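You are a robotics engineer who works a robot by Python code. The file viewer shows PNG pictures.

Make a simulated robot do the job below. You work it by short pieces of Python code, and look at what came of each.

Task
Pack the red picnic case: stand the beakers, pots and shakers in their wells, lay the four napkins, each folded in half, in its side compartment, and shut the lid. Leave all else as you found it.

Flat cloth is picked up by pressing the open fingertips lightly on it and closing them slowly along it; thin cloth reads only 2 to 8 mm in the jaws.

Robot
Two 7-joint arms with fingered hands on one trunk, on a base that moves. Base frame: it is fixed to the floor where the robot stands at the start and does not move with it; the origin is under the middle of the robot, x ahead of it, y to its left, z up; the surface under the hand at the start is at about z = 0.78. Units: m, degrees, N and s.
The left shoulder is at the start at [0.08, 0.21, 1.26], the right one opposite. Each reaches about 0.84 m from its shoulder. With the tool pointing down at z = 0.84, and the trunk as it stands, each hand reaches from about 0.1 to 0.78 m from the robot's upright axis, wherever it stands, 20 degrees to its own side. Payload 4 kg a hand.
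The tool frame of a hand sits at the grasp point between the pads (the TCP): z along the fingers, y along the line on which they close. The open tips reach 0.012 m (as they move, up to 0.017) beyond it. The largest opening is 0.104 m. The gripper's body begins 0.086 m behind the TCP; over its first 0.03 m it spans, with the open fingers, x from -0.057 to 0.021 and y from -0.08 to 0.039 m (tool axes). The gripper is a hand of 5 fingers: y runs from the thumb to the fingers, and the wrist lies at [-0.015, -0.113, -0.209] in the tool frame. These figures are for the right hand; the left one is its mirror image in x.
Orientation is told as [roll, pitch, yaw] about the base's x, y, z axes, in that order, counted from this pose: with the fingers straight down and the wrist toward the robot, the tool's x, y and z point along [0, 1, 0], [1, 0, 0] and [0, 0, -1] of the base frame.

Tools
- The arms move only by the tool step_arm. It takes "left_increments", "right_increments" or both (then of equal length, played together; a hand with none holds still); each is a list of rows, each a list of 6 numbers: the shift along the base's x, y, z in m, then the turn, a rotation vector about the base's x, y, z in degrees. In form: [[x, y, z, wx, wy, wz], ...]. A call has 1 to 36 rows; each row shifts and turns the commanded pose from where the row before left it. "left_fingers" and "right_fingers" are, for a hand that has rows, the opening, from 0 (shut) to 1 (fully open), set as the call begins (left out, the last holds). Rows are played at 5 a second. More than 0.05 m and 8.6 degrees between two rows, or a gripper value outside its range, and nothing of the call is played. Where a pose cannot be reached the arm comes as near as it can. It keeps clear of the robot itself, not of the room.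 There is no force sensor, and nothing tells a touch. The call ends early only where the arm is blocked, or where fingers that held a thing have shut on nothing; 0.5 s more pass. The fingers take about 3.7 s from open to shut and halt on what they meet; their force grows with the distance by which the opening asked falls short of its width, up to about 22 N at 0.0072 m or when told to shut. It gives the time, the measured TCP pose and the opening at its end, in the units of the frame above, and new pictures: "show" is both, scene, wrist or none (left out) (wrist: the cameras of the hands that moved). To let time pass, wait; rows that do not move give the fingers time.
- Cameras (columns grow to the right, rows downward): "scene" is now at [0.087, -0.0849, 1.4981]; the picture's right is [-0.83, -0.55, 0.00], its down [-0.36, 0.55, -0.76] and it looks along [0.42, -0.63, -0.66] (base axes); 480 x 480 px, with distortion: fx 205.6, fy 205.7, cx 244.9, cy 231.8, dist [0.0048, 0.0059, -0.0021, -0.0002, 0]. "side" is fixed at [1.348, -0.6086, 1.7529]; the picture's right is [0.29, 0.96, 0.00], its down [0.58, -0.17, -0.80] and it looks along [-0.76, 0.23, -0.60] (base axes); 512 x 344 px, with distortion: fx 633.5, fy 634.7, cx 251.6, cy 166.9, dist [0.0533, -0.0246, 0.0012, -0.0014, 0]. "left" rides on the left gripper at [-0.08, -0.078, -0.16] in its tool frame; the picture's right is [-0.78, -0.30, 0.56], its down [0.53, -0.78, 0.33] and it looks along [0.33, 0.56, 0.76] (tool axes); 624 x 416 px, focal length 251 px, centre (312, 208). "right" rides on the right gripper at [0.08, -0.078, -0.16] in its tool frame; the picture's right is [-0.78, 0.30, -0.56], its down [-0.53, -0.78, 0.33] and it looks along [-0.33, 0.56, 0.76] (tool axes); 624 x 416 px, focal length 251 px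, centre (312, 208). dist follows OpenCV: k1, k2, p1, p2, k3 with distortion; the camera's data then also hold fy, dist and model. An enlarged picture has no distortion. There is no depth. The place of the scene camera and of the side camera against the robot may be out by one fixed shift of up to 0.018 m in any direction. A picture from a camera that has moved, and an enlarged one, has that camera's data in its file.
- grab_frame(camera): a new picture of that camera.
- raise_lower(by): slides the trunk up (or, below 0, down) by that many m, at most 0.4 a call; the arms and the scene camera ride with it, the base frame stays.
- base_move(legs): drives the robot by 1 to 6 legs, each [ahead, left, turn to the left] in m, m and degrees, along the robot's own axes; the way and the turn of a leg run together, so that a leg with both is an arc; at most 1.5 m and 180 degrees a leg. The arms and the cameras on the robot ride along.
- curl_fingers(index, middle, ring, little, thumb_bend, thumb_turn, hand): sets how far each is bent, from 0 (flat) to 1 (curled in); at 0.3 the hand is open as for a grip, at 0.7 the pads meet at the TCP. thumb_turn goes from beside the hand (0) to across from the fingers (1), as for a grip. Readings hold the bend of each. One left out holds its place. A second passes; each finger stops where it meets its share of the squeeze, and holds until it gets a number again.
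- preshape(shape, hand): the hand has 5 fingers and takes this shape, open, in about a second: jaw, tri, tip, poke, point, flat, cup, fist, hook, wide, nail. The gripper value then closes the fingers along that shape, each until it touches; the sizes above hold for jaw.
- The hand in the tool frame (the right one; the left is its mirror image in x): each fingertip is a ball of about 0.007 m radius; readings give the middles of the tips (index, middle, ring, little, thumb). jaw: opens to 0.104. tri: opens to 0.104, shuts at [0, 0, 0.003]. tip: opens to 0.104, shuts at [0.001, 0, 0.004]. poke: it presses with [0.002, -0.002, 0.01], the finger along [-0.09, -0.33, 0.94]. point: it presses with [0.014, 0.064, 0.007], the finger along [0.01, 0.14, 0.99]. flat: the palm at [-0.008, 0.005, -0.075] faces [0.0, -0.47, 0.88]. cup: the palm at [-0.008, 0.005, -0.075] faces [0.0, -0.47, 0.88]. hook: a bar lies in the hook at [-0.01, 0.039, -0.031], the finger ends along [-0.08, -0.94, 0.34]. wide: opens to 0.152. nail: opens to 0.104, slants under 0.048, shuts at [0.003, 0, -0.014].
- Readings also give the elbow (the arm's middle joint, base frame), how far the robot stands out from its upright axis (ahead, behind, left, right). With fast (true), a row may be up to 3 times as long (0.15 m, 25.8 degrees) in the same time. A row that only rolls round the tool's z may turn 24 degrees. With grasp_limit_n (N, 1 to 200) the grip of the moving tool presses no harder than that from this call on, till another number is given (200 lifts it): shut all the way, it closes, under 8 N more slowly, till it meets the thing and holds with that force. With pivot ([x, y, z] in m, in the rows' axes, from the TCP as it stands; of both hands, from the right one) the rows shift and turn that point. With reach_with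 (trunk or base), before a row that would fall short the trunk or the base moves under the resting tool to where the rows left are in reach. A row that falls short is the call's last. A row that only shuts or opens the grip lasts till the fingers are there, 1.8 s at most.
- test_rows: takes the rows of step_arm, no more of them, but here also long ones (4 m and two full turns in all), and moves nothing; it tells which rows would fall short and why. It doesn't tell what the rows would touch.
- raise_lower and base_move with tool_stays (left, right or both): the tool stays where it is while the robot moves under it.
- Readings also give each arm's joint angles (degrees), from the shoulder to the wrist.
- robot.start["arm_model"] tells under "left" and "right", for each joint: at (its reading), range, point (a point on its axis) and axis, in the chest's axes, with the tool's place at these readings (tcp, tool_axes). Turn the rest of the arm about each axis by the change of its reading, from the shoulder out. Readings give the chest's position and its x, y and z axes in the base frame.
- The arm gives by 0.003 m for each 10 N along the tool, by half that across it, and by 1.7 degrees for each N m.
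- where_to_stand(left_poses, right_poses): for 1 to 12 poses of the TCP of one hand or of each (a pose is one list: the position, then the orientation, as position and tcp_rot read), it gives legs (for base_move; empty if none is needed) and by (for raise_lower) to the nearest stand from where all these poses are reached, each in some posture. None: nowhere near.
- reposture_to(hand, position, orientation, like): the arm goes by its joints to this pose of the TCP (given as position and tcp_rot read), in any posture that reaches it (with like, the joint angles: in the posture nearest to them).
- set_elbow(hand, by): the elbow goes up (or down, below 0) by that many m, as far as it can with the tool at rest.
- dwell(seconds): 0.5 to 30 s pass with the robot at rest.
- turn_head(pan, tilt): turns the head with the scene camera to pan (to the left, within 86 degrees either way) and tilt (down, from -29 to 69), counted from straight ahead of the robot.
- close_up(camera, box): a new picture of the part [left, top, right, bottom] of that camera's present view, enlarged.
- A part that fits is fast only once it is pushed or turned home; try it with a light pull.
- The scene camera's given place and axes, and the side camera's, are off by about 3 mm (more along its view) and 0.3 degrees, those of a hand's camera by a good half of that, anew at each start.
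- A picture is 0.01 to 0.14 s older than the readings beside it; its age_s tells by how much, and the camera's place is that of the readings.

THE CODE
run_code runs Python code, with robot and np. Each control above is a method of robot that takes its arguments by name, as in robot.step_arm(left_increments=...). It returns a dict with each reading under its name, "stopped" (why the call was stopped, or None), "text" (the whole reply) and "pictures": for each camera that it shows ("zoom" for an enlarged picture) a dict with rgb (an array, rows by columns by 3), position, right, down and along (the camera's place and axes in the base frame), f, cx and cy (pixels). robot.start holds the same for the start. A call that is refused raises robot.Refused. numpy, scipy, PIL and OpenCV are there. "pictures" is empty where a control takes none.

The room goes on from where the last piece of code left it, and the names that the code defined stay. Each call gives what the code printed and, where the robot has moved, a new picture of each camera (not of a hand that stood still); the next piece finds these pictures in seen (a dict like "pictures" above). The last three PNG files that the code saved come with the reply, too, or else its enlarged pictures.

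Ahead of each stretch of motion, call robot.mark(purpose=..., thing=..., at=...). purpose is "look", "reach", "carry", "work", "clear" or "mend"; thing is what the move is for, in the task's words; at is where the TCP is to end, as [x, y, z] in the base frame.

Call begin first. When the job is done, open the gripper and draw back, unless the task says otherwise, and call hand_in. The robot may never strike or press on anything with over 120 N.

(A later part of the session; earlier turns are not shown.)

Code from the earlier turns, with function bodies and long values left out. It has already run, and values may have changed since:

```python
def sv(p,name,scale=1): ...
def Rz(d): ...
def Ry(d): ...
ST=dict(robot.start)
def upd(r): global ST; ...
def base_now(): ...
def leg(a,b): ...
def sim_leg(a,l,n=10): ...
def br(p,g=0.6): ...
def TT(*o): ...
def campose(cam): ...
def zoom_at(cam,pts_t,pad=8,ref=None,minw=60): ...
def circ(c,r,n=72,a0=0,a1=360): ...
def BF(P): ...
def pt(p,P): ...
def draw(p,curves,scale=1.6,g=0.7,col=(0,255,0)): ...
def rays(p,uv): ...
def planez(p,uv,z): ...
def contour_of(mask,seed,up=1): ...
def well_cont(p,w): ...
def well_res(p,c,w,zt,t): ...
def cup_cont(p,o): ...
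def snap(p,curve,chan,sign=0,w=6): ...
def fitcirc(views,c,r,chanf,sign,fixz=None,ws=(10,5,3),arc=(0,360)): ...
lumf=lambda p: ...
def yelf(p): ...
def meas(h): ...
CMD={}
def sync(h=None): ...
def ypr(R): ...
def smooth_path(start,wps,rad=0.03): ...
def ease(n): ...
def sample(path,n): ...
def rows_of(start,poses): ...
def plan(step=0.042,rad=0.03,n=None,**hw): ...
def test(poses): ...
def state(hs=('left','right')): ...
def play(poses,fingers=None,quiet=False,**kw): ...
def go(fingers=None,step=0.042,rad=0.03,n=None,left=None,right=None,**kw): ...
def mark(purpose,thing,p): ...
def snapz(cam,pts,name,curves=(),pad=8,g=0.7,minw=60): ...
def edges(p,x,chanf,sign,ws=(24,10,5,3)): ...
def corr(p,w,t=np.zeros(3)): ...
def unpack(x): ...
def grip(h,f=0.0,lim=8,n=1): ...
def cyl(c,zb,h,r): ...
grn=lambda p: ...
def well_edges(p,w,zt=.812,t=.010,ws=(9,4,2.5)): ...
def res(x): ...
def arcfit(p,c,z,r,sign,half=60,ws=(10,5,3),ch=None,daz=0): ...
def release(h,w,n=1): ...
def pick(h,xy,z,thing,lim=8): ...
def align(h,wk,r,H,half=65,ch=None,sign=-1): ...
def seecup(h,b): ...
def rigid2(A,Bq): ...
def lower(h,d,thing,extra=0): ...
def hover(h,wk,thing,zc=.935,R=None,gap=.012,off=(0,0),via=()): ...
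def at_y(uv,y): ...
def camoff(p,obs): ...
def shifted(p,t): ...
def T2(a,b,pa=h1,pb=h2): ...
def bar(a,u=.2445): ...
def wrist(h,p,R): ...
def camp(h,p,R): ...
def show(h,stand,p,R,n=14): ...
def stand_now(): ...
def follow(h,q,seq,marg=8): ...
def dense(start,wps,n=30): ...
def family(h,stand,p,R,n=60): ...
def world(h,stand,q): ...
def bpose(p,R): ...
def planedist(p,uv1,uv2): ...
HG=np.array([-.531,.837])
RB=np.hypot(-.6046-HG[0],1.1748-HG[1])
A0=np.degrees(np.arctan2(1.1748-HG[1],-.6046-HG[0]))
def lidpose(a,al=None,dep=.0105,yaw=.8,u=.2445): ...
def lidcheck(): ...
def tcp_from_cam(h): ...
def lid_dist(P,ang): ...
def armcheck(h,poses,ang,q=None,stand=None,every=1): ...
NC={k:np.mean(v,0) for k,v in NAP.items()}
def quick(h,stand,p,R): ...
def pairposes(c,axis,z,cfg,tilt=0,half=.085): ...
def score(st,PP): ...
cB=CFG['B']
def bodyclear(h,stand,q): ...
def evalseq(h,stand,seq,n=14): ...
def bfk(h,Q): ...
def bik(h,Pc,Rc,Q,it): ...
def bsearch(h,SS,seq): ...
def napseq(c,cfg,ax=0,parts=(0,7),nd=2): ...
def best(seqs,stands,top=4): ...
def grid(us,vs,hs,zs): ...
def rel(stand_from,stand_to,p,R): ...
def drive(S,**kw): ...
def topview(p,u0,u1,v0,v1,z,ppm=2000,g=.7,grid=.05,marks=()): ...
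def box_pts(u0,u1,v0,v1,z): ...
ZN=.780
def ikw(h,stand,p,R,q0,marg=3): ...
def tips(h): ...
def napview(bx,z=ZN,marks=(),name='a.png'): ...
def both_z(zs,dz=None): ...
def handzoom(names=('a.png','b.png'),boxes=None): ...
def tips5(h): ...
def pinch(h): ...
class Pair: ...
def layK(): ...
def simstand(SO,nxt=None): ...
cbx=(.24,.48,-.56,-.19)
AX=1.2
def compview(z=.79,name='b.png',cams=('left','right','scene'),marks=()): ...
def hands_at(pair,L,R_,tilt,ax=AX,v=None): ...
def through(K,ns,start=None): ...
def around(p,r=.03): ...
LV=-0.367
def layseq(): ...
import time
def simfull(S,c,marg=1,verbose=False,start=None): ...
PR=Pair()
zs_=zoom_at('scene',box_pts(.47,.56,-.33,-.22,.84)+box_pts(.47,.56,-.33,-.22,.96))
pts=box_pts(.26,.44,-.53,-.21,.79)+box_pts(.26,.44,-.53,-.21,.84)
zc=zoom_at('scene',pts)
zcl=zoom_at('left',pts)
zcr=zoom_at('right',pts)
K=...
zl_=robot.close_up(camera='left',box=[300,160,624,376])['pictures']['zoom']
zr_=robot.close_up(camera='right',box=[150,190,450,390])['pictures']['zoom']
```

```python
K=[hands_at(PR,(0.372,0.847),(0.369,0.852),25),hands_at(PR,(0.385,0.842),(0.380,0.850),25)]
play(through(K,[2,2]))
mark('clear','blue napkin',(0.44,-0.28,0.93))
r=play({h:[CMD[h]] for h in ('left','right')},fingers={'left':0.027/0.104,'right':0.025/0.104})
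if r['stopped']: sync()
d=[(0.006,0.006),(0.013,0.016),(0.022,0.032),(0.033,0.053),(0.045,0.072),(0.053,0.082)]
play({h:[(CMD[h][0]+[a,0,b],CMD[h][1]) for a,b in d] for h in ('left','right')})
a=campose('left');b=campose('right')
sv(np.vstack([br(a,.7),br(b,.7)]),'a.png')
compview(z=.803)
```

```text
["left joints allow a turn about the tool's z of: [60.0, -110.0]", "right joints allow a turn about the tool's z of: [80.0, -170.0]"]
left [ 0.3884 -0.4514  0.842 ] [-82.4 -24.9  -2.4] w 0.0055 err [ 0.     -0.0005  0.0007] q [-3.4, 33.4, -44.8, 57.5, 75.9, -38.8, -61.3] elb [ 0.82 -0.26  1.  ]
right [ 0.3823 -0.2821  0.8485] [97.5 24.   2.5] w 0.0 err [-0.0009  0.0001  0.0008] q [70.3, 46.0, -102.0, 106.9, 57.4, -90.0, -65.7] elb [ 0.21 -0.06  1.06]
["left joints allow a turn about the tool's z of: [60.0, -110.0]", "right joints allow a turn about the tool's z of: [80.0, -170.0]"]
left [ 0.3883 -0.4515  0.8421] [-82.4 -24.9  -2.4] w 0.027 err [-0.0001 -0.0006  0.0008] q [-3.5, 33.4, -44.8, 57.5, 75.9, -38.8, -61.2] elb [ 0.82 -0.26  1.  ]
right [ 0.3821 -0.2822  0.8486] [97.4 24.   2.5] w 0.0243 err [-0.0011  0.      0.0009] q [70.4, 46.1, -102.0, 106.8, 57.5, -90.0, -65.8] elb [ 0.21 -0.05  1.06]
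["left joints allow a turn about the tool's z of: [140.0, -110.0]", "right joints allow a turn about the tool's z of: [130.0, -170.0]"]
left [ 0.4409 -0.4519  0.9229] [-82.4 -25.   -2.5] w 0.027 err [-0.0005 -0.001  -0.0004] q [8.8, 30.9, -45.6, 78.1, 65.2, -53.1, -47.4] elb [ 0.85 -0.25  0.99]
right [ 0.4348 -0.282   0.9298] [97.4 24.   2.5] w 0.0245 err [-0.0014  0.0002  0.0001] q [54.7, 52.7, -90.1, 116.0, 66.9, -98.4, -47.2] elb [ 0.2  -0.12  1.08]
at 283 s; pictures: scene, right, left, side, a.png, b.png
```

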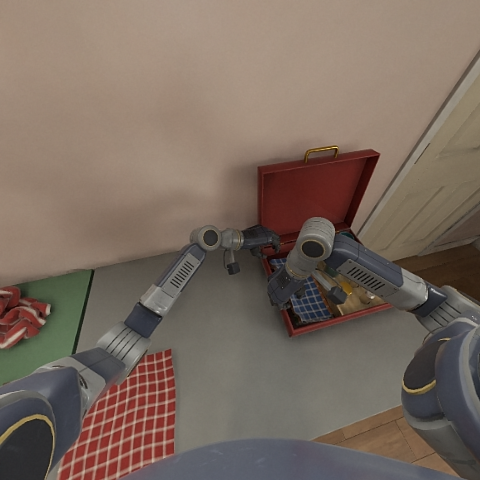

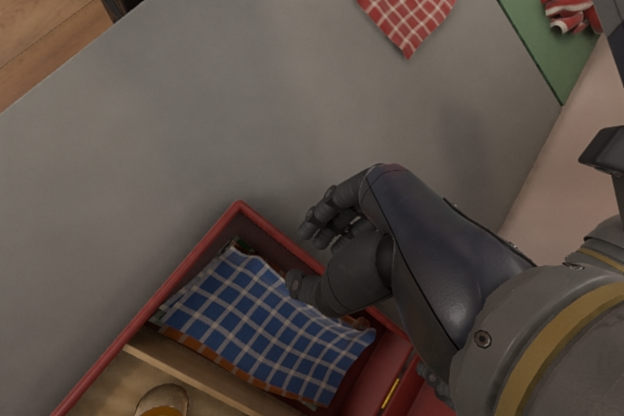

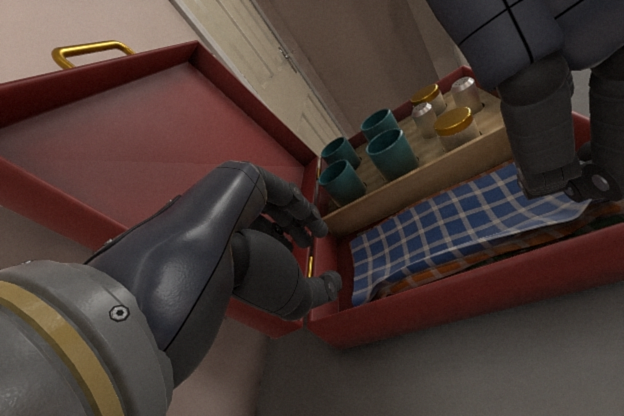

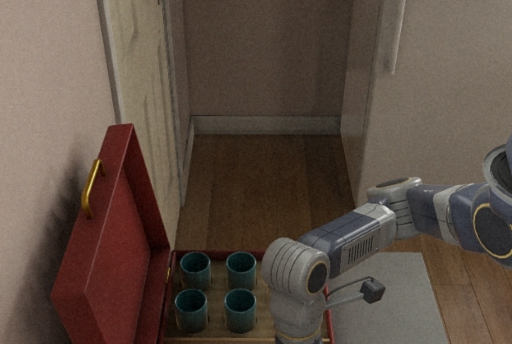

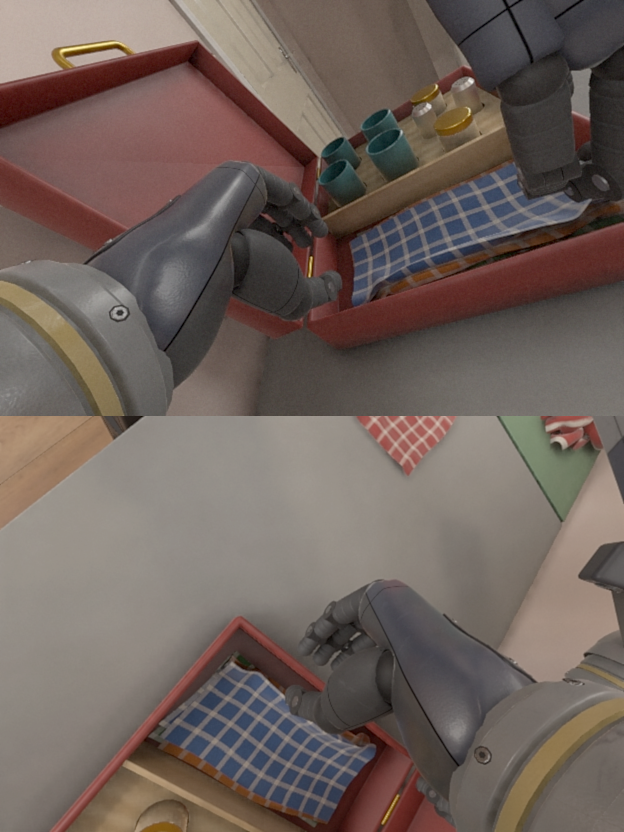

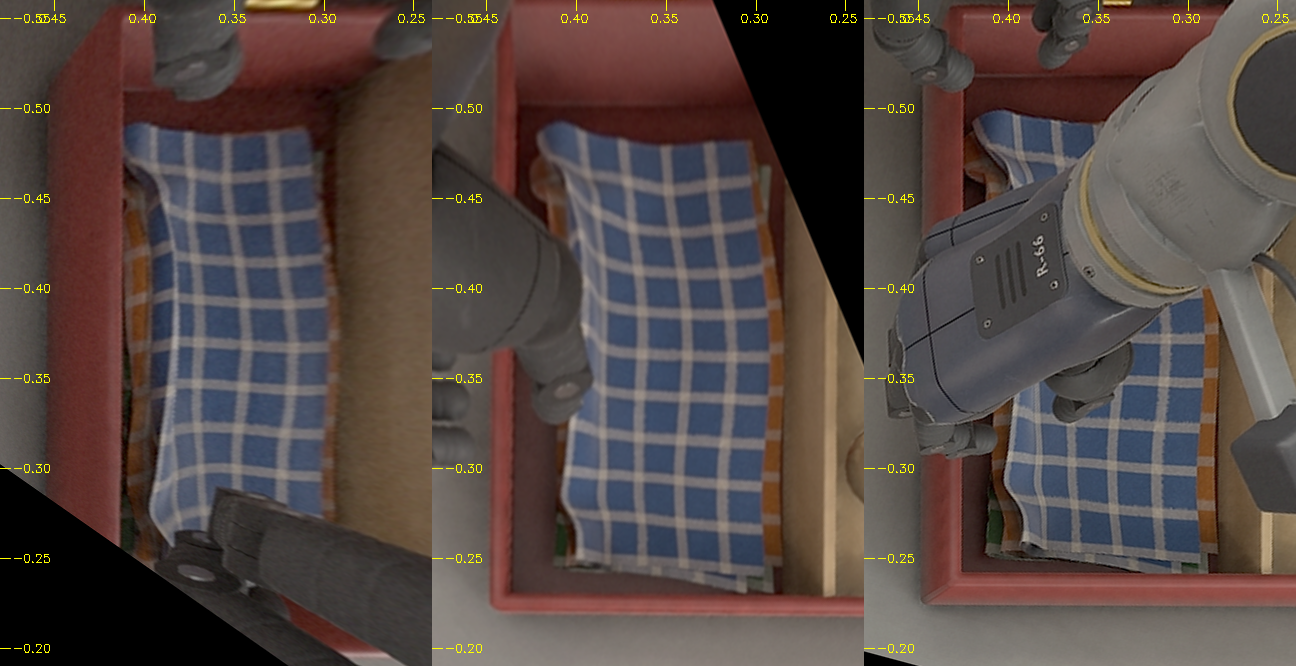

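```python
sn=stand_now();print(np.round(sn,3))
print(HG,RB,A0)
def runseq(h,q,seq,margs=(16,10,4)):
    for m in margs:
        o=follow(h,q,seq,marg=m)
        if max(x[1] for x in o)<.0015: return m,o
    return -round(1000*max(x[1] for x in o)),o
def pickseq(S,c,h):
    K=[pairposes(c,0,.83,cB),pairposes(c,0,.79,cB),pairposes(c,0,.95,cB)]
    a=rel(S,sn,*CMD[h]);seq=[]
    for k,n in zip(K,[7,1,3]): seq+=dense(a,[k[h]],n);a=k[h]
    return [(S,*x) for x in seq]
for S in grid([.78,.82,.86,.90],[.22,.26,.30,.34],[0,-10,-20],[1.26]):
    r=[runseq(h,ST[h+'_joint angles'],pickseq(S,NC['red'],h)) for h in CMD]
    print(S,[x[0] for x in r],[x[1][-4][0].round() for x in r])
```

```text
[ 0.644  0.003 -9.5    1.259]
[-0.531  0.837] 0.34572503525200493 102.29152968757526
(0.78, 0.22, 0, 1.26) [16, 16] [array([ 36.,  31., -51.,  66.,  60., -82., -84.]), array([ 13.,  28., -84.,  84.,  44., -53., -27.])]
(0.78, 0.22, -10, 1.26) [16, 16] [array([ 51.,  23., -47.,  74.,  53., -88., -87.]), array([ -4.,  34., -78.,  76.,  51., -52., -30.])]
(0.78, 0.22, -20, 1.26) [16, 16] [array([ 70.,  17., -47.,  81.,  49., -94., -91.]), array([-18.,  38., -74.,  68.,  58., -51., -36.])]
(0.78, 0.26, 0, 1.26) [16, 16] [array([ 29.,  39., -49.,  54.,  66., -79., -87.]), array([  9.,  33., -79.,  77.,  51., -52., -32.])]
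(0.78, 0.26, -10, 1.26) [16, 16] [array([ 45.,  31., -46.,  64.,  59., -84., -87.]), array([ -7.,  38., -74.,  69.,  58., -51., -37.])]
(0.78, 0.26, -20, 1.26) [16, 16] [array([ 59.,  24., -41.,  71.,  52., -91., -91.]), array([-22.,  43., -70.,  60.,  65., -50., -43.])]
(0.78, 0.3, 0, 1.26) [16, 16] [array([ 21.,  47., -47.,  40.,  71., -76., -91.]), array([  5.,  38., -75.,  70.,  59., -52., -38.])]
(0.78, 0.3, -10, 1.26) [16, 16] [array([ 38.,  39., -45.,  52.,  64., -81., -89.]), array([-11.,  43., -70.,  60.,  66., -51., -44.])]
(0.78, 0.3, -20, 1.26) [16, 16] [array([ 54.,  32., -41.,  61.,  57., -87., -91.]), array([-27.,  47., -66.,  49.,  73., -50., -52.])]
(0.78, 0.34, 0, 1.26) [16, 16] [array([  11.,   57.,  -44.,   18.,   77.,  -74., -100.]), array([  1.,  42., -70.,  61.,  66., -51., -45.])]
(0.78, 0.34, -10, 1.26) [16, 16] [array([ 31.,  47., -44.,  37.,  69., -78., -94.]), array([-16.,  47., -66.,  49.,  73., -51., -52.])]
(0.78, 0.34, -20, 1.26) [16, 16] [array([ 48.,  40., -41.,  49.,  62., -83., -93.]), array([-32.,  52., -61.,  35.,  80., -51., -62.])]
(0.82, 0.26, 0, 1.26) [16, 16] [array([ 24.,  39., -50.,  55.,  66., -76., -82.]), array([ 21.,  30., -84.,  83.,  52., -55., -37.])]
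(0.82, 0.26, -10, 1.26) [16, 16] [array([ 41.,  31., -48.,  65.,  59., -81., -82.]), array([  3.,  35., -78.,  74.,  58., -54., -41.])]
(0.82, 0.26, -20, 1.26) [16, 16] [array([ 55.,  23., -43.,  73.,  52., -87., -86.]), array([-13.,  40., -73.,  66.,  65., -53., -46.])]
(0.82, 0.3, 0, 1.26) [16, 16] [array([ 17.,  47., -48.,  40.,  71., -73., -87.]), array([ 15.,  35., -78.,  75.,  58., -55., -42.])]
(0.82, 0.3, -10, 1.26) [16, 16] [array([ 34.,  39., -46.,  53.,  64., -78., -85.]), array([ -2.,  40., -73.,  66.,  65., -53., -47.])]
(0.82, 0.3, -20, 1.26) [16, 16] [array([ 50.,  31., -43.,  63.,  57., -83., -86.]), array([-18.,  45., -69.,  56.,  72., -53., -53.])]
(0.82, 0.34, 0, 1.26) [16, 16] [array([  8.,  56., -44.,  19.,  77., -71., -96.]), array([ 10.,  40., -73.,  67.,  65., -54., -48.])]
(0.82, 0.34, -10, 1.26) [16, 16] [array([ 27.,  47., -44.,  39.,  69., -75., -90.]), array([ -7.,  45., -69.,  56.,  71., -53., -54.])]
(0.82, 0.34, -20, 1.26) [16, 16] [array([ 44.,  40., -42.,  50.,  62., -80., -89.]), array([-24.,  50., -64.,  43.,  78., -54., -62.])]
(0.86, 0.26, 0, 1.26) [16, 16] [array([ 19.,  39., -51.,  54.,  66., -72., -78.]), array([ 35.,  28., -90.,  87.,  52., -58., -44.])]
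(0.86, 0.26, -10, 1.26) [16, 16] [array([ 35.,  31., -49.,  65.,  59., -77., -77.]), array([ 14.,  33., -82.,  79.,  58., -57., -46.])]
(0.86, 0.26, -20, 1.26) [16, 16] [array([ 50.,  23., -44.,  73.,  52., -83., -81.]), array([ -3.,  38., -76.,  71.,  65., -56., -50.])]
(0.86, 0.3, 0, 1.26) [16, 16] [array([ 12.,  47., -48.,  40.,  71., -70., -84.]), array([ 26.,  33., -82.,  80.,  59., -58., -47.])]
(0.86, 0.3, -10, 1.26) [16, 16] [array([ 29.,  39., -47.,  53.,  64., -74., -81.]), array([  8.,  38., -76.,  71.,  65., -56., -51.])]
(0.86, 0.3, -20, 1.26) [16, 16] [array([ 45.,  31., -44.,  63.,  58., -80., -81.]), array([ -9.,  43., -71.,  61.,  71., -56., -56.])]
(0.86, 0.34, 0, 1.26) [16, 16] [array([  3.,  57., -44.,  18.,  77., -68., -94.]), array([ 20.,  37., -76.,  71.,  65., -57., -52.])]
(0.86, 0.34, -10, 1.26) [16, 16] [array([ 22.,  47., -45.,  38.,  70., -72., -86.]), array([  2.,  42., -71.,  61.,  71., -56., -57.])]
(0.86, 0.34, -20, 1.26) [16, 16] [array([ 40.,  39., -43.,  51.,  63., -77., -84.]), array([-15.,  47., -67.,  49.,  77., -56., -63.])]
(0.9, 0.3, 0, 1.26) [16, 16] [array([  6.,  48., -48.,  38.,  72., -67., -81.]), array([ 37.,  31., -86.,  83.,  60., -61., -53.])]
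(0.9, 0.3, -10, 1.26) [16, 16] [array([ 24.,  40., -48.,  52.,  65., -71., -77.]), array([ 17.,  36., -79.,  74.,  66., -59., -55.])]
(0.9, 0.3, -20, 1.26) [16, 16] [array([ 40.,  32., -45.,  63.,  58., -76., -77.]), array([ -1.,  41., -74.,  65.,  71., -58., -59.])]
(0.9, 0.34, 0, 1.26) [10, 16] [array([ -3.,  58., -43.,  14.,  79., -65., -92.]), array([ 29.,  36., -79.,  74.,  66., -60., -57.])]
(0.9, 0.34, -10, 1.26) [16, 16] [array([ 17.,  48., -45.,  37.,  70., -69., -83.]), array([ 10.,  41., -73.,  65.,  71., -59., -60.])]
(0.9, 0.34, -20, 1.26) [16, 16] [array([ 35.,  40., -43.,  50.,  63., -73., -80.]), array([ -7.,  46., -69.,  53.,  77., -59., -66.])]
at 283 s; pictures: none, as the robot has not moved
```

```python
def layB():
    return [pairposes((.53,LV),AX,.975,cB,0),pairposes((.43,LV),AX,.965,cB,-5),pairposes((.40,LV),AX,.925,cB,-10),pairposes((.335,LV),AX,.85,cB,-18),pairposes((.315,LV),AX,.93,cB,-12)]
def fullB(S,h):
    seq=pickseq(S,NC['red'],h);a=seq[-1][1:]
    for k,n in zip(layB(),[8,2,1,3,2]): seq+=[(S,*x) for x in dense(a,[k[h]],n)];a=k[h]
    return seq
t=time.time();res_=[]
for S in grid([.56,.60,.64,.68,.72],[.0,.04,.08,.12,.16],[8,0,-8,-16,-24],[1.26]):
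    sc=[];bc=[]
    for h in CMD:
        m,o=runseq(h,ST[h+'_joint angles'],fullB(S,h));sc.append(m);bc.append(round(min(bodyclear(h,S,x[0]) for x in o),3))
        if m<0: break
    if min(sc)>0: print(S,sc,bc)
print(time.time()-t)
```

```text
code6:31: RuntimeWarning: divide by zero encountered in scalar divide
  dq*=min(1,15/np.abs(dq).max());q=np.clip(q+dq,lo,hi)
38.469433069229126
at 283 s; pictures: none, as the robot has not moved
```

```python
SP=(0.77,0.22,-10,1.26)
qP={h:runseq(h,ST[h+'_joint angles'],pickseq(SP,NC['red'],h))[1][-1][0] for h in CMD};print(qP)
def layseqB(S,h):
    a=rel(S,SP,*pairposes(NC['red'],0,.95,cB)[h]);seq=[]
    for k,n in zip(layB(),[6,2,1,3,2]): seq+=[(S,*x) for x in dense(a,[k[h]],n)];a=k[h]
    return seq
def lidseq(S,a):
    p,R=lidpose(A0);seq=[(S,*x) for x in dense(a,[(p-R[:,2]*.06,R)],10)]
    return seq+[(S,*lidpose(x)) for x in (A0,90,75,60,45,30,18,10,3.7)]
t=time.time()
for S in grid([.38,.44,.50,.56],[.04,.10,.16,.20],[-8,-16,-24,-32],[1.26]):
    sc=[]
    for h in CMD:
        m,o=runseq(h,qP[h],layseqB(S,h),margs=(16,8));sc.append(m)
    if min(sc)>0:
        m,o2=runseq('right',o[-1][0],lidseq(S,layB()[-1]['right']),margs=(16,8));print(S,sc,m,round(min(bodyclear('right',S,x[0]) for x in o+o2),3))
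print(time.time()-t)
```

```text
{'left': array([ 58.9804,  41.3341, -56.9611,  92.268 ,  72.6035, -98.9789, -63.3533]), 'right': array([ -8.4469,  48.3424, -69.0515,  93.0212,  55.6781, -71.3991, -13.5933])}
(0.38, 0.04, -8, 1.26) [16, 16] -83 0.029
(0.38, 0.04, -16, 1.26) [16, 16] -66 0.032
(0.38, 0.04, -24, 1.26) [16, 16] -61 0.043
(0.38, 0.04, -32, 1.26) [8, 16] -49 0.052
(0.38, 0.1, -8, 1.26) [16, 16] -62 0.072
(0.38, 0.1, -16, 1.26) [16, 16] -49 0.077
(0.38, 0.1, -24, 1.26) [16, 16] -24 0.084
(0.38, 0.1, -32, 1.26) [16, 16] 8 0.085
(0.38, 0.16, -8, 1.26) [16, 16] 8 0.035
(0.38, 0.16, -16, 1.26) [16, 16] 16 0.048
(0.38, 0.16, -24, 1.26) [16, 16] 16 0.111
(0.38, 0.16, -32, 1.26) [16, 16] -15 0.133
(0.38, 0.2, -16, 1.26) [8, 16] 8 0.121
(0.38, 0.2, -24, 1.26) [16, 16] -24 0.146
(0.44, 0.04, -8, 1.26) [16, 16] -108 0.119
(0.44, 0.04, -16, 1.26) [16, 16] -91 0.107
(0.44, 0.04, -24, 1.26) [16, 16] -80 0.088
(0.44, 0.04, -32, 1.26) [16, 16] -56 0.09
(0.44, 0.1, -8, 1.26) [16, 16] -22 0.008
(0.44, 0.1, -16, 1.26) [16, 16] 8 0.015
(0.44, 0.1, -24, 1.26) [16, 16] 8 0.034
(0.44, 0.1, -32, 1.26) [16, 16] -6 0.099
(0.44, 0.16, -16, 1.26) [16, 16] 16 0.057
(0.44, 0.16, -24, 1.26) [16, 16] 8 0.124
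(0.44, 0.16, -32, 1.26) [16, 16] -12 0.145
(0.44, 0.2, -24, 1.26) [16, 16] -20 0.157
(0.5, 0.04, -8, 1.26) [16, 16] -43 0.017
(0.5, 0.04, -16, 1.26) [16, 16] -25 0.014
(0.5, 0.04, -24, 1.26) [16, 16] -10 0.022
(0.5, 0.04, -32, 1.26) [16, 16] -36 0.123
(0.5, 0.1, -8, 1.26) [16, 16] -9 0.03
(0.5, 0.1, -16, 1.26) [16, 16] 8 0.039
(0.5, 0.1, -24, 1.26) [16, 16] 8 0.052
(0.5, 0.1, -32, 1.26) [16, 16] -6 0.124
(0.5, 0.16, -24, 1.26) [16, 16] 8 0.144
(0.5, 0.16, -32, 1.26) [16, 16] -14 0.169
(0.56, 0.04, -8, 1.26) [16, 16] -10 0.055
(0.56, 0.04, -16, 1.26) [16, 16] 8 0.053
(0.56, 0.04, -24, 1.26) [16, 16] 8 0.056
(0.56, 0.04, -32, 1.26) [16, 16] -9 0.166
(0.56, 0.1, -16, 1.26) [8, 16] 8 0.068
(0.56, 0.1, -24, 1.26) [16, 16] 16 0.075
(0.56, 0.1, -32, 1.26) [16, 16] 16 0.168
(0.56, 0.16, -32, 1.26) [16, 8] -22 0.203
7.993021011352539
at 283 s; pictures: none, as the robot has not moved
```

```python
mark('reach','red napkin',(0.92,-0.08,0.79))
drive(SP)
bx=(0.75,1.09,-0.33,0.01)
pts=box_pts(*bx,.78)
sv(np.hstack([topview(zoom_at('scene',pts),*bx,ZN,marks=[NC['red']]),topview(zoom_at('right',pts),*bx,ZN,marks=[NC['red']])]),'a.png')
```

```text
stand [  0.776   0.228 -10.2     1.259] []
left [ 0.5696 -0.2284  0.9249] [-82.7 -25.1  -2.3] w 0.027 err [0. 0. 0.] q [8.7, 31.1, -45.5, 77.8, 65.3, -53.0, -47.5] elb [ 0.98 -0.03  1.  ]
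right [ 0.5643 -0.0588  0.931 ] [97.1 24.2  2.3] w 0.0245 err [0. 0. 0.] q [54.6, 52.8, -90.0, 115.7, 66.9, -98.3, -47.4] elb [0.33 0.1  1.08]
at 284 s; pictures: scene, right, left, side, a.png
```

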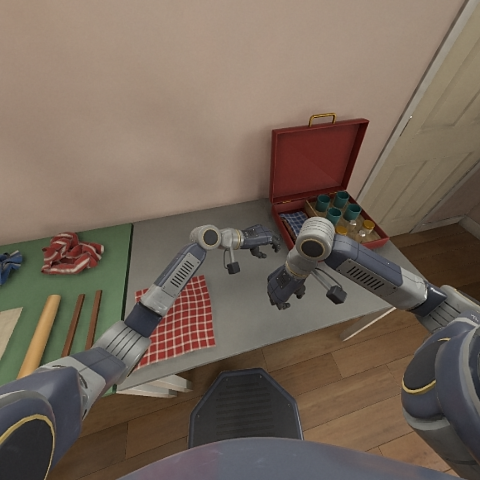

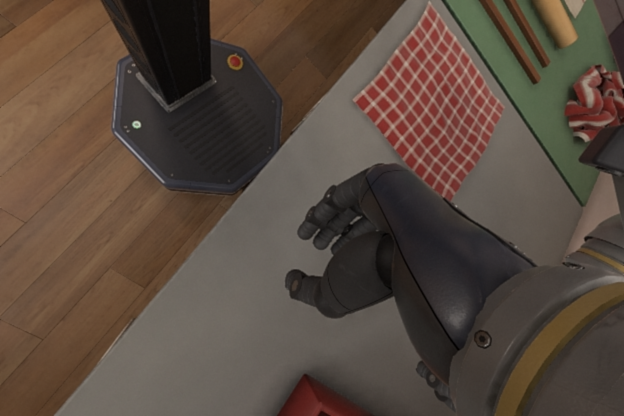

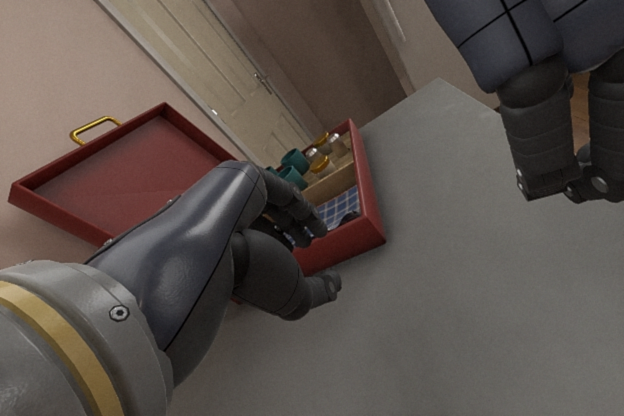

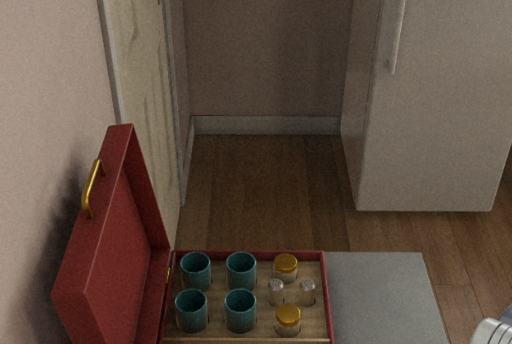

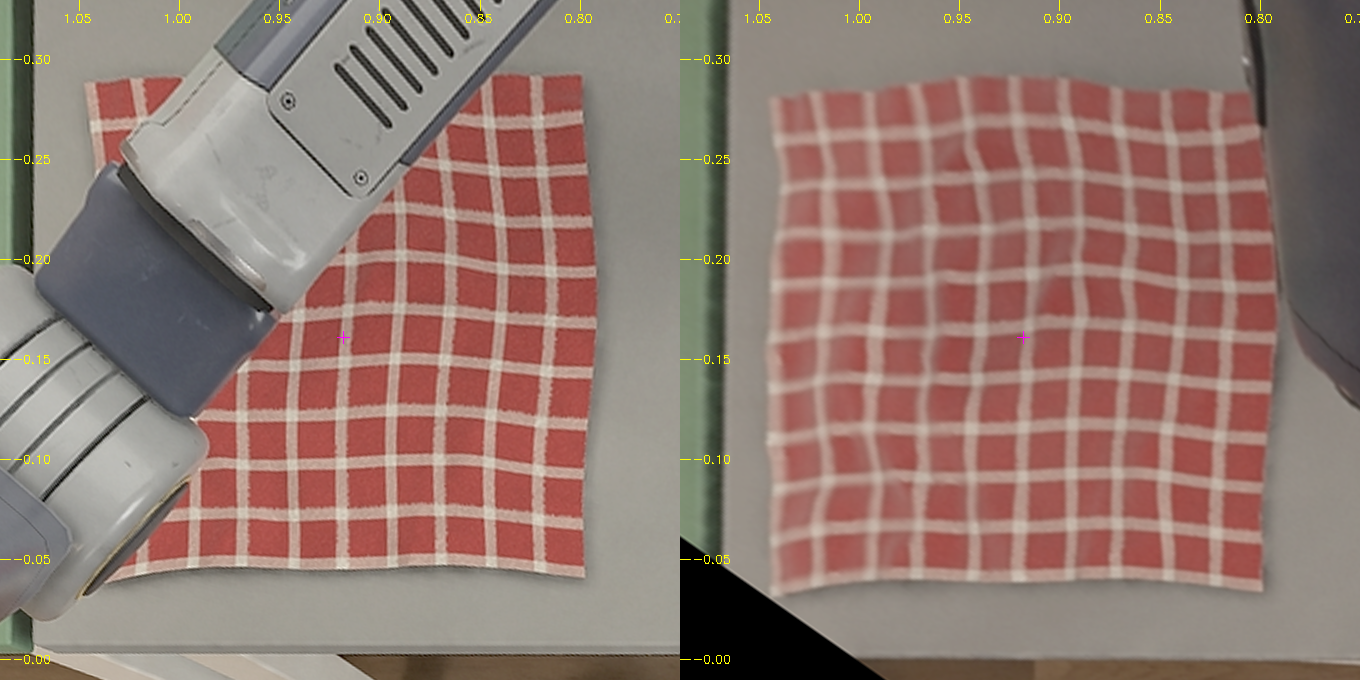

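```python
c=np.array([0.920,-0.162]);T=pairposes(c,-0.7,0.816,cB)
Mx=Rz(-0.7)
T={'left':(T['left'][0],Mx@Ry(0.3)@Mx.T@T['left'][1]),'right':(T['right'][0],Mx@Ry(-0.3)@Mx.T@T['right'][1])}
mid=pairposes((0.85,-0.158),0,0.875,cB,tilt=4)
pl=plan(step=.045,rad=.06,left=[mid['left'],T['left']],right=[mid['right'],T['right']])
tx=test(pl);print(len(pl['left']),tx.split('\n')[0])
assert 'every row' in tx
play(pl,fingers={'left':0.066/0.104,'right':0.066/0.104})
print(tips5('left').round(3));print(tips5('right').round(3))
napview(bx,marks=[pinch('left'),pinch('right')])
print(pinch('left'),pinch('right'))
```

```text
10 every row is in reach
["left joints allow a turn about the tool's z of: [120.0, -110.0]", "right joints allow a turn about the tool's z of: [110.0, -100.0]"]
left [ 0.9175 -0.2488  0.8152] [-90.5  -0.3  -0.1] w 0.066 err [-0.0015 -0.0018 -0.0008] q [51.5, 25.0, -45.6, 76.9, 54.9, -92.3, -85.1] elb [1.05 0.03 0.98]
right [ 0.9193 -0.0797  0.815 ] [89.5 -0.2 -0. ] w 0.0668 err [-0.0018 -0.0027 -0.001 ] q [-5.8, 37.1, -77.1, 78.3, 51.6, -54.0, -26.6] elb [0.52 0.01 1.02]
[[ 0.877 -0.243  0.811]
 [ 0.877 -0.26   0.812]
 [ 0.877 -0.276  0.816]
 [ 0.875 -0.291  0.827]
 [ 0.959 -0.249  0.812]]
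[[ 0.959 -0.074  0.811]
 [ 0.959 -0.091  0.812]
 [ 0.96  -0.108  0.814]
 [ 0.958 -0.122  0.825]
 [ 0.878 -0.08   0.812]]
[ 0.9196 -0.247   0.816 ] [ 0.9205 -0.077   0.816 ]
at 288 s; pictures: scene, right, left, side, a.png
```

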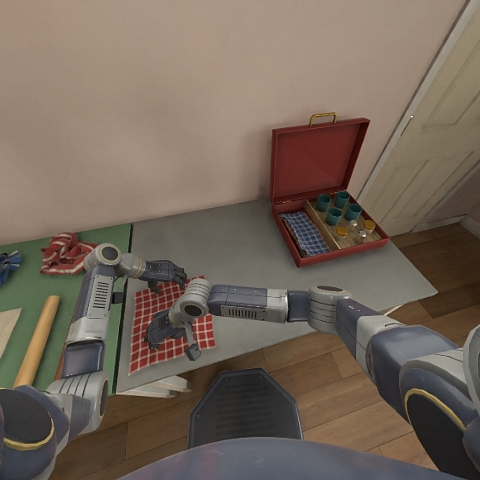

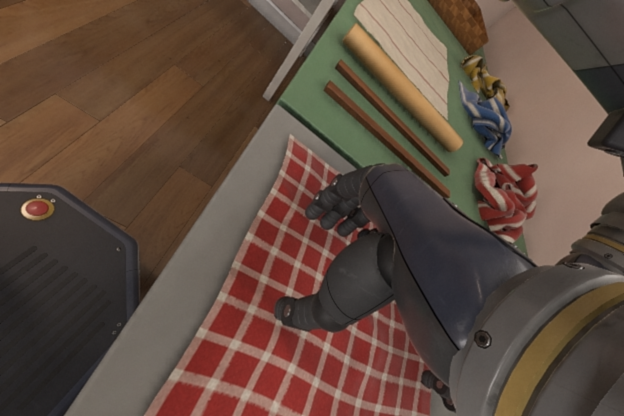

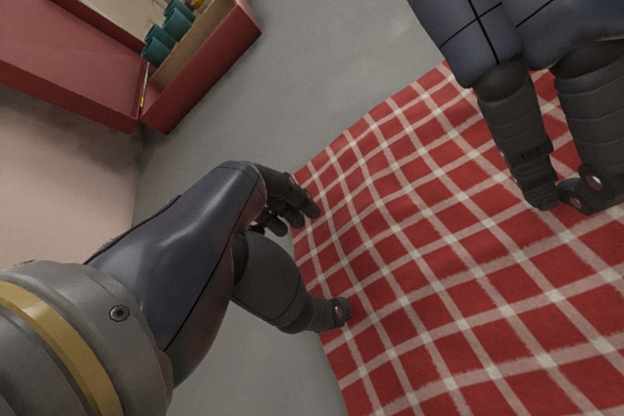

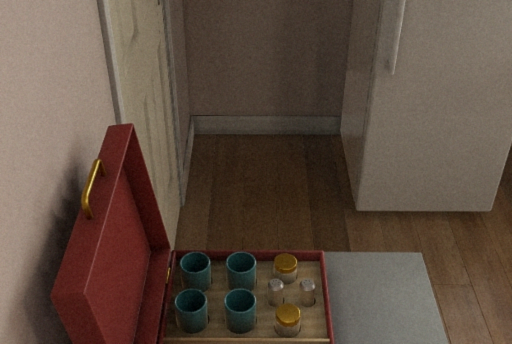

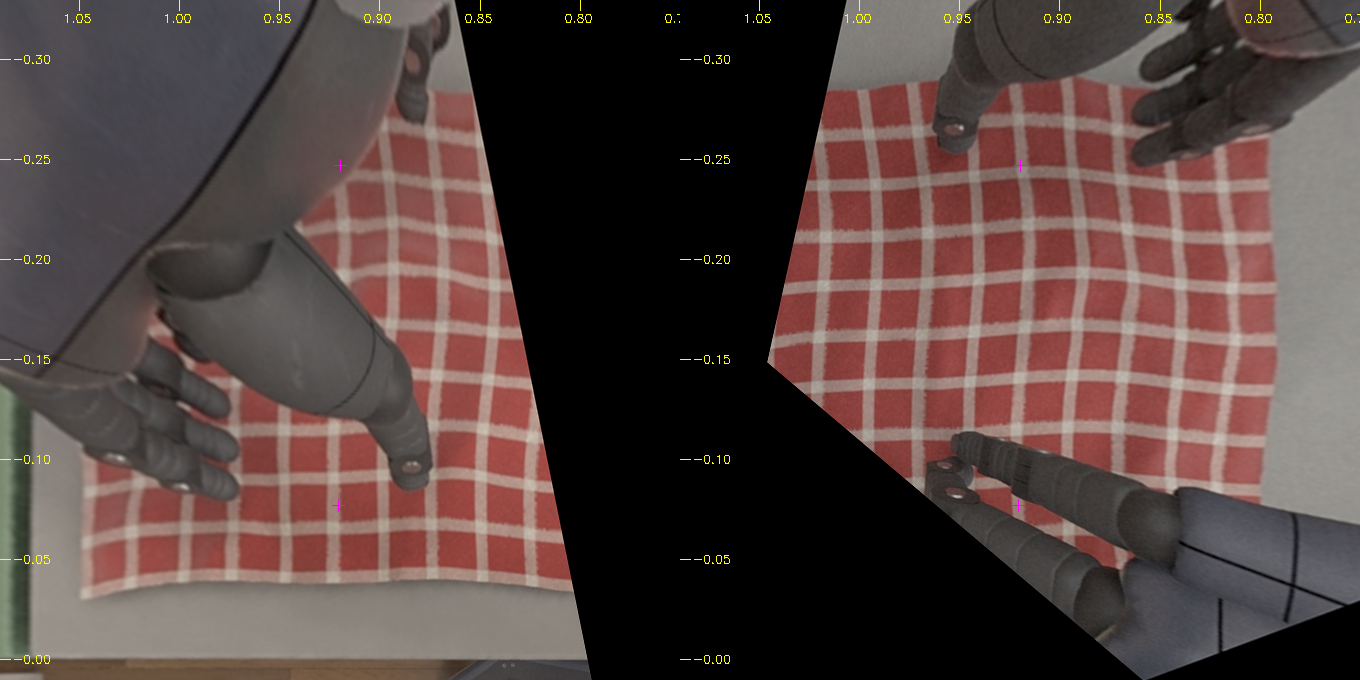

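```python
tg={'left':CMD['left'][0][:2]+[0.001,0.003],'right':CMD['right'][0][:2]+[0.0045,0.002]}
zs=[0.805,0.797,0.7925,0.7903]
pl={h:[(np.array([*(CMD[h][0][:2]+(tg[h]-CMD[h][0][:2])*min(1,(i+1)/2)),z]),CMD[h][1]) for i,z in enumerate(zs)] for h in tg}
play(pl)
print(tips5('left').round(4));print(tips5('right').round(4))
```

```text
["left joints allow a turn about the tool's z of: [120.0, -100.0]", "right joints allow a turn about the tool's z of: [110.0, -90.0]"]
left [ 0.9186 -0.246   0.7917] [-90.5  -0.4   0. ] w 0.066 err [-0.0013 -0.002   0.0014] q [51.6, 23.6, -45.7, 73.6, 54.1, -89.5, -88.6] elb [1.05 0.04 0.98]
right [ 0.9237 -0.0778  0.7919] [89.5 -0.4 -0.1] w 0.0668 err [-0.0018 -0.0028  0.0016] q [-7.5, 35.7, -77.0, 74.2, 51.7, -50.3, -28.8] elb [0.53 0.01 1.01]
[[ 0.8786 -0.2402  0.788 ]
 [ 0.8778 -0.2571  0.7885]
 [ 0.8783 -0.2735  0.7923]
 [ 0.8764 -0.2885  0.8033]
 [ 0.9608 -0.2464  0.7887]]
[[ 0.9638 -0.0719  0.7879]
 [ 0.9636 -0.0891  0.7887]
 [ 0.9642 -0.1059  0.7911]
 [ 0.9622 -0.12    0.8023]
 [ 0.8816 -0.0774  0.7881]]
at 289 s; pictures: scene, right, left, side
```

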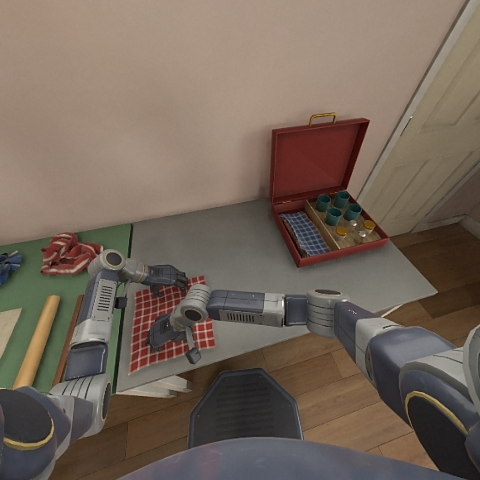

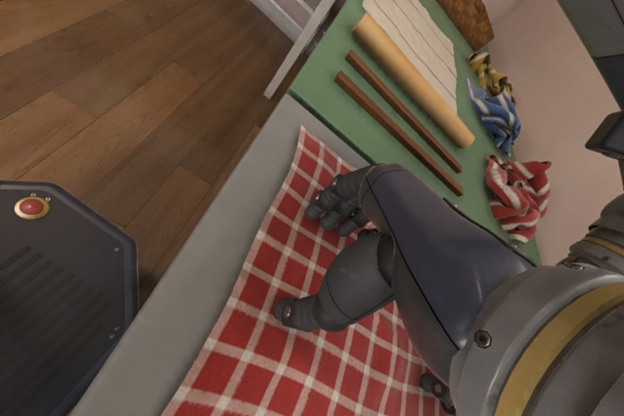

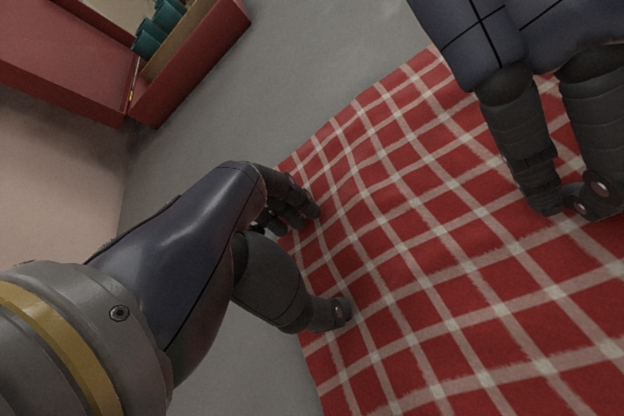

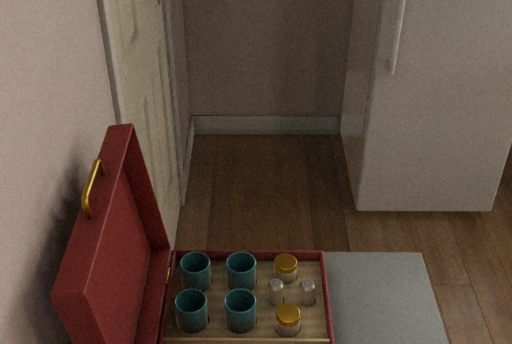

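```python
mark('work','red napkin',(0.924,-0.078,0.79))
C0={h:CMD[h] for h in CMD}
r=play({h:[CMD[h]]*5 for h in CMD},fingers={'left':0.036/0.104,'right':0.036/0.104},grasp_limit_n=7.8)
if r['stopped']: sync()
print(tips5('left').round(4));print(tips5('right').round(4))
handzoom()
napview(bx,name='b.png')
```

```text
["left joints allow a turn about the tool's z of: [120.0, -100.0]", "right joints allow a turn about the tool's z of: [110.0, -90.0]"]
left [ 0.9179 -0.2464  0.7918] [-90.6  -0.5   0. ] w 0.026 err [-0.002  -0.0024  0.0015] q [51.5, 23.7, -45.7, 73.6, 54.1, -89.5, -88.5] elb [1.05 0.04 0.98]
right [ 0.9245 -0.0777  0.7917] [89.5 -0.5 -0.1] w 0.028 err [-0.001  -0.0027  0.0014] q [-7.6, 35.7, -76.9, 74.1, 51.8, -50.2, -28.8] elb [0.53 0.01 1.01]
[[ 0.8991 -0.24    0.788 ]
 [ 0.9015 -0.2578  0.7877]
 [ 0.9034 -0.2742  0.7923]
 [ 0.9012 -0.2882  0.8043]
 [ 0.9396 -0.2454  0.7896]]
[[ 0.9436 -0.0712  0.7874]
 [ 0.9451 -0.089   0.7887]
 [ 0.9403 -0.1053  0.7921]
 [ 0.9413 -0.1213  0.8033]
 [ 0.9059 -0.0774  0.7895]]
at 291 s; pictures: scene, right, left, side, a.png, b.png
```

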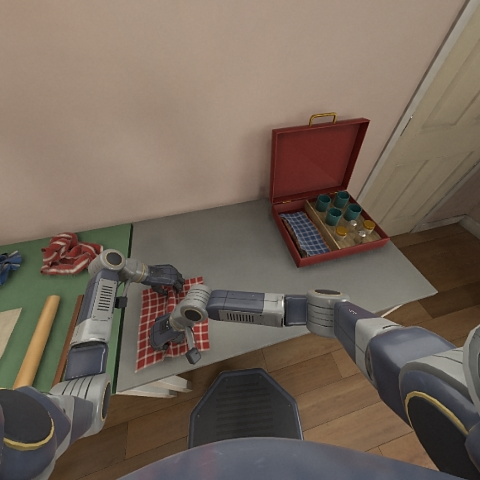

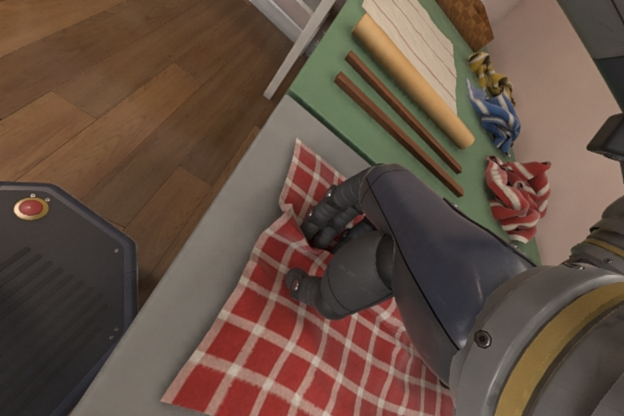

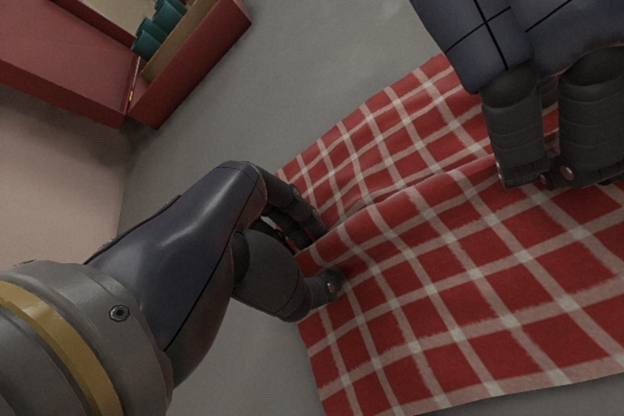

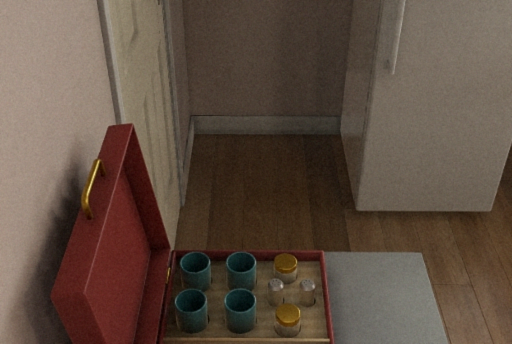

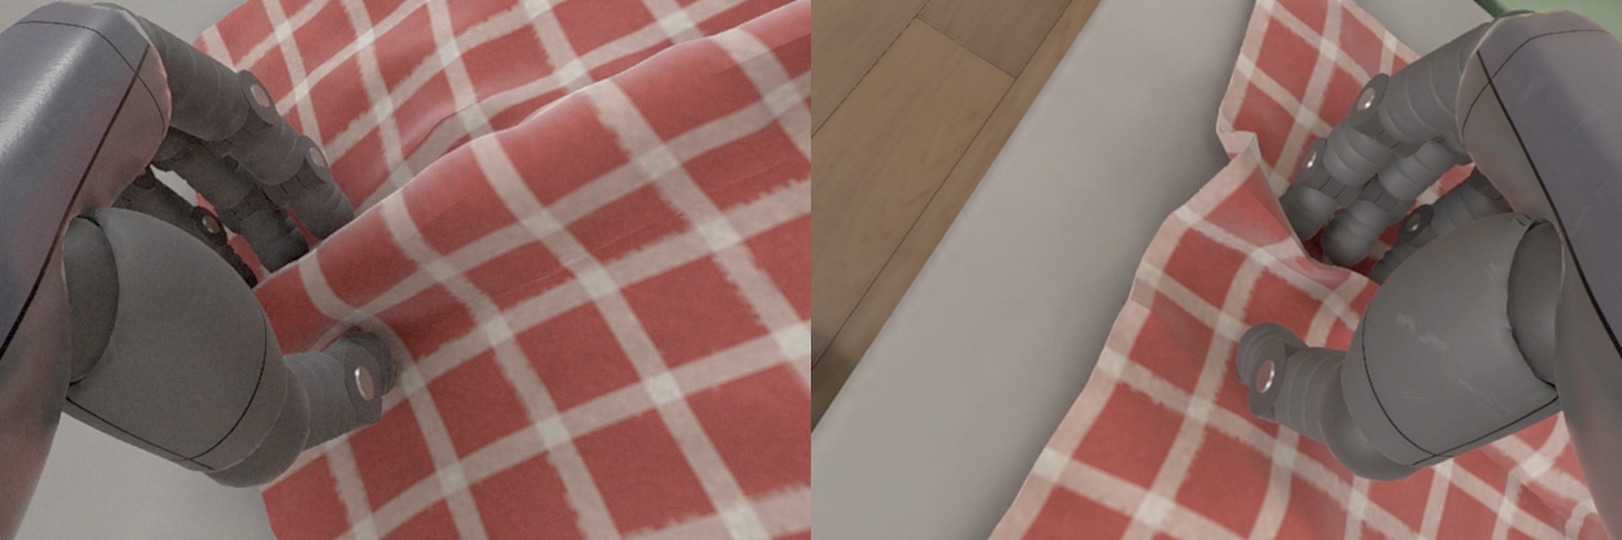

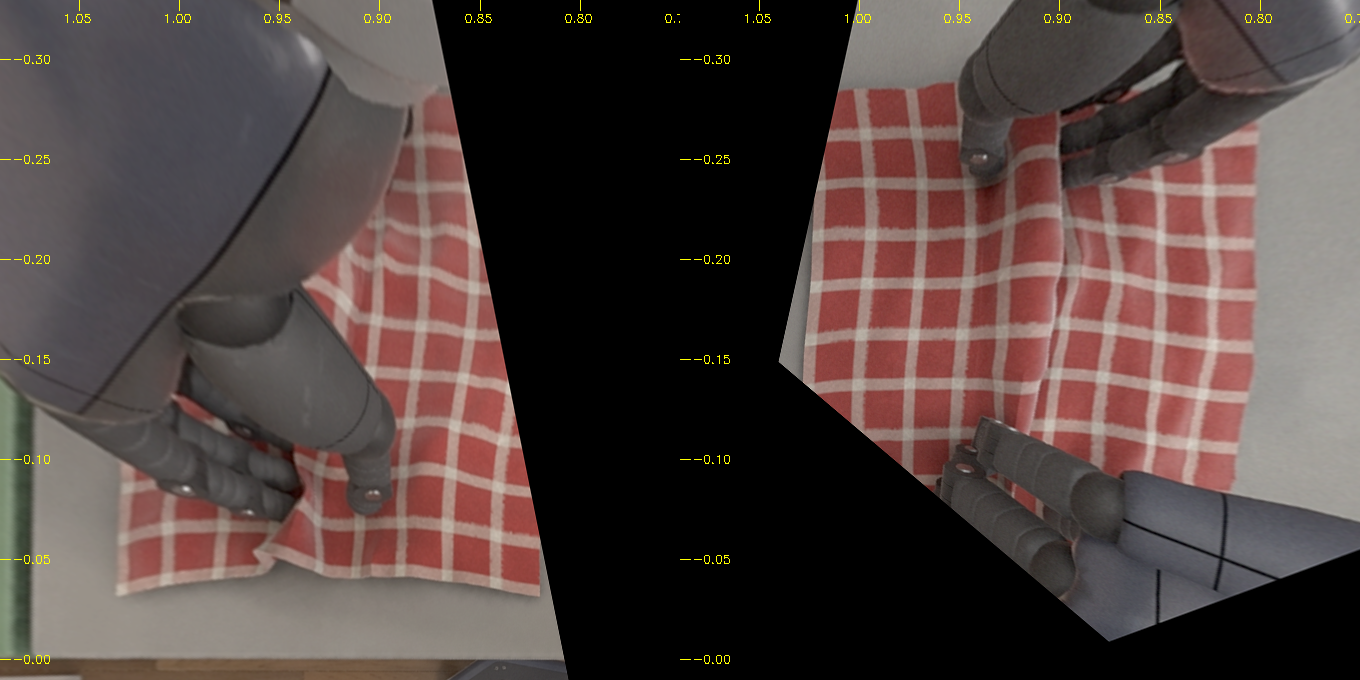

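```python
r=play({h:[CMD[h]]*2 for h in CMD},fingers={'left':0,'right':0},grasp_limit_n=7.8)
if r['stopped']: sync()
print(tips5('left').round(4));print(tips5('right').round(4))
handzoom()
napview(bx,name='b.png')
```

```text
["left joints allow a turn about the tool's z of: [120.0, -100.0]", "right joints allow a turn about the tool's z of: [110.0, -90.0]"]
left [ 0.9163 -0.2462  0.792 ] [-90.5  -0.7   0. ] w 0.014 err [-0.0036 -0.0023  0.0017] q [51.4, 23.6, -45.7, 73.5, 54.4, -89.4, -88.5] elb [1.05 0.04 0.98]
right [ 0.9241 -0.0776  0.792 ] [89.5 -0.6 -0.1] w 0.0115 err [-0.0015 -0.0026  0.0017] q [-7.5, 35.7, -76.9, 74.2, 51.8, -50.3, -28.9] elb [0.53 0.01 1.01]
[[ 0.9027 -0.2402  0.7882]
 [ 0.9058 -0.2563  0.7888]
 [ 0.9072 -0.2735  0.7917]
 [ 0.9051 -0.2898  0.8042]
 [ 0.9251 -0.2456  0.7906]]
[[ 0.9346 -0.0723  0.7875]
 [ 0.9379 -0.0887  0.7874]
 [ 0.9318 -0.1056  0.7919]
 [ 0.9336 -0.1204  0.8042]
 [ 0.9119 -0.078   0.7899]]
at 293 s; pictures: scene, right, left, side, a.png, b.png
```

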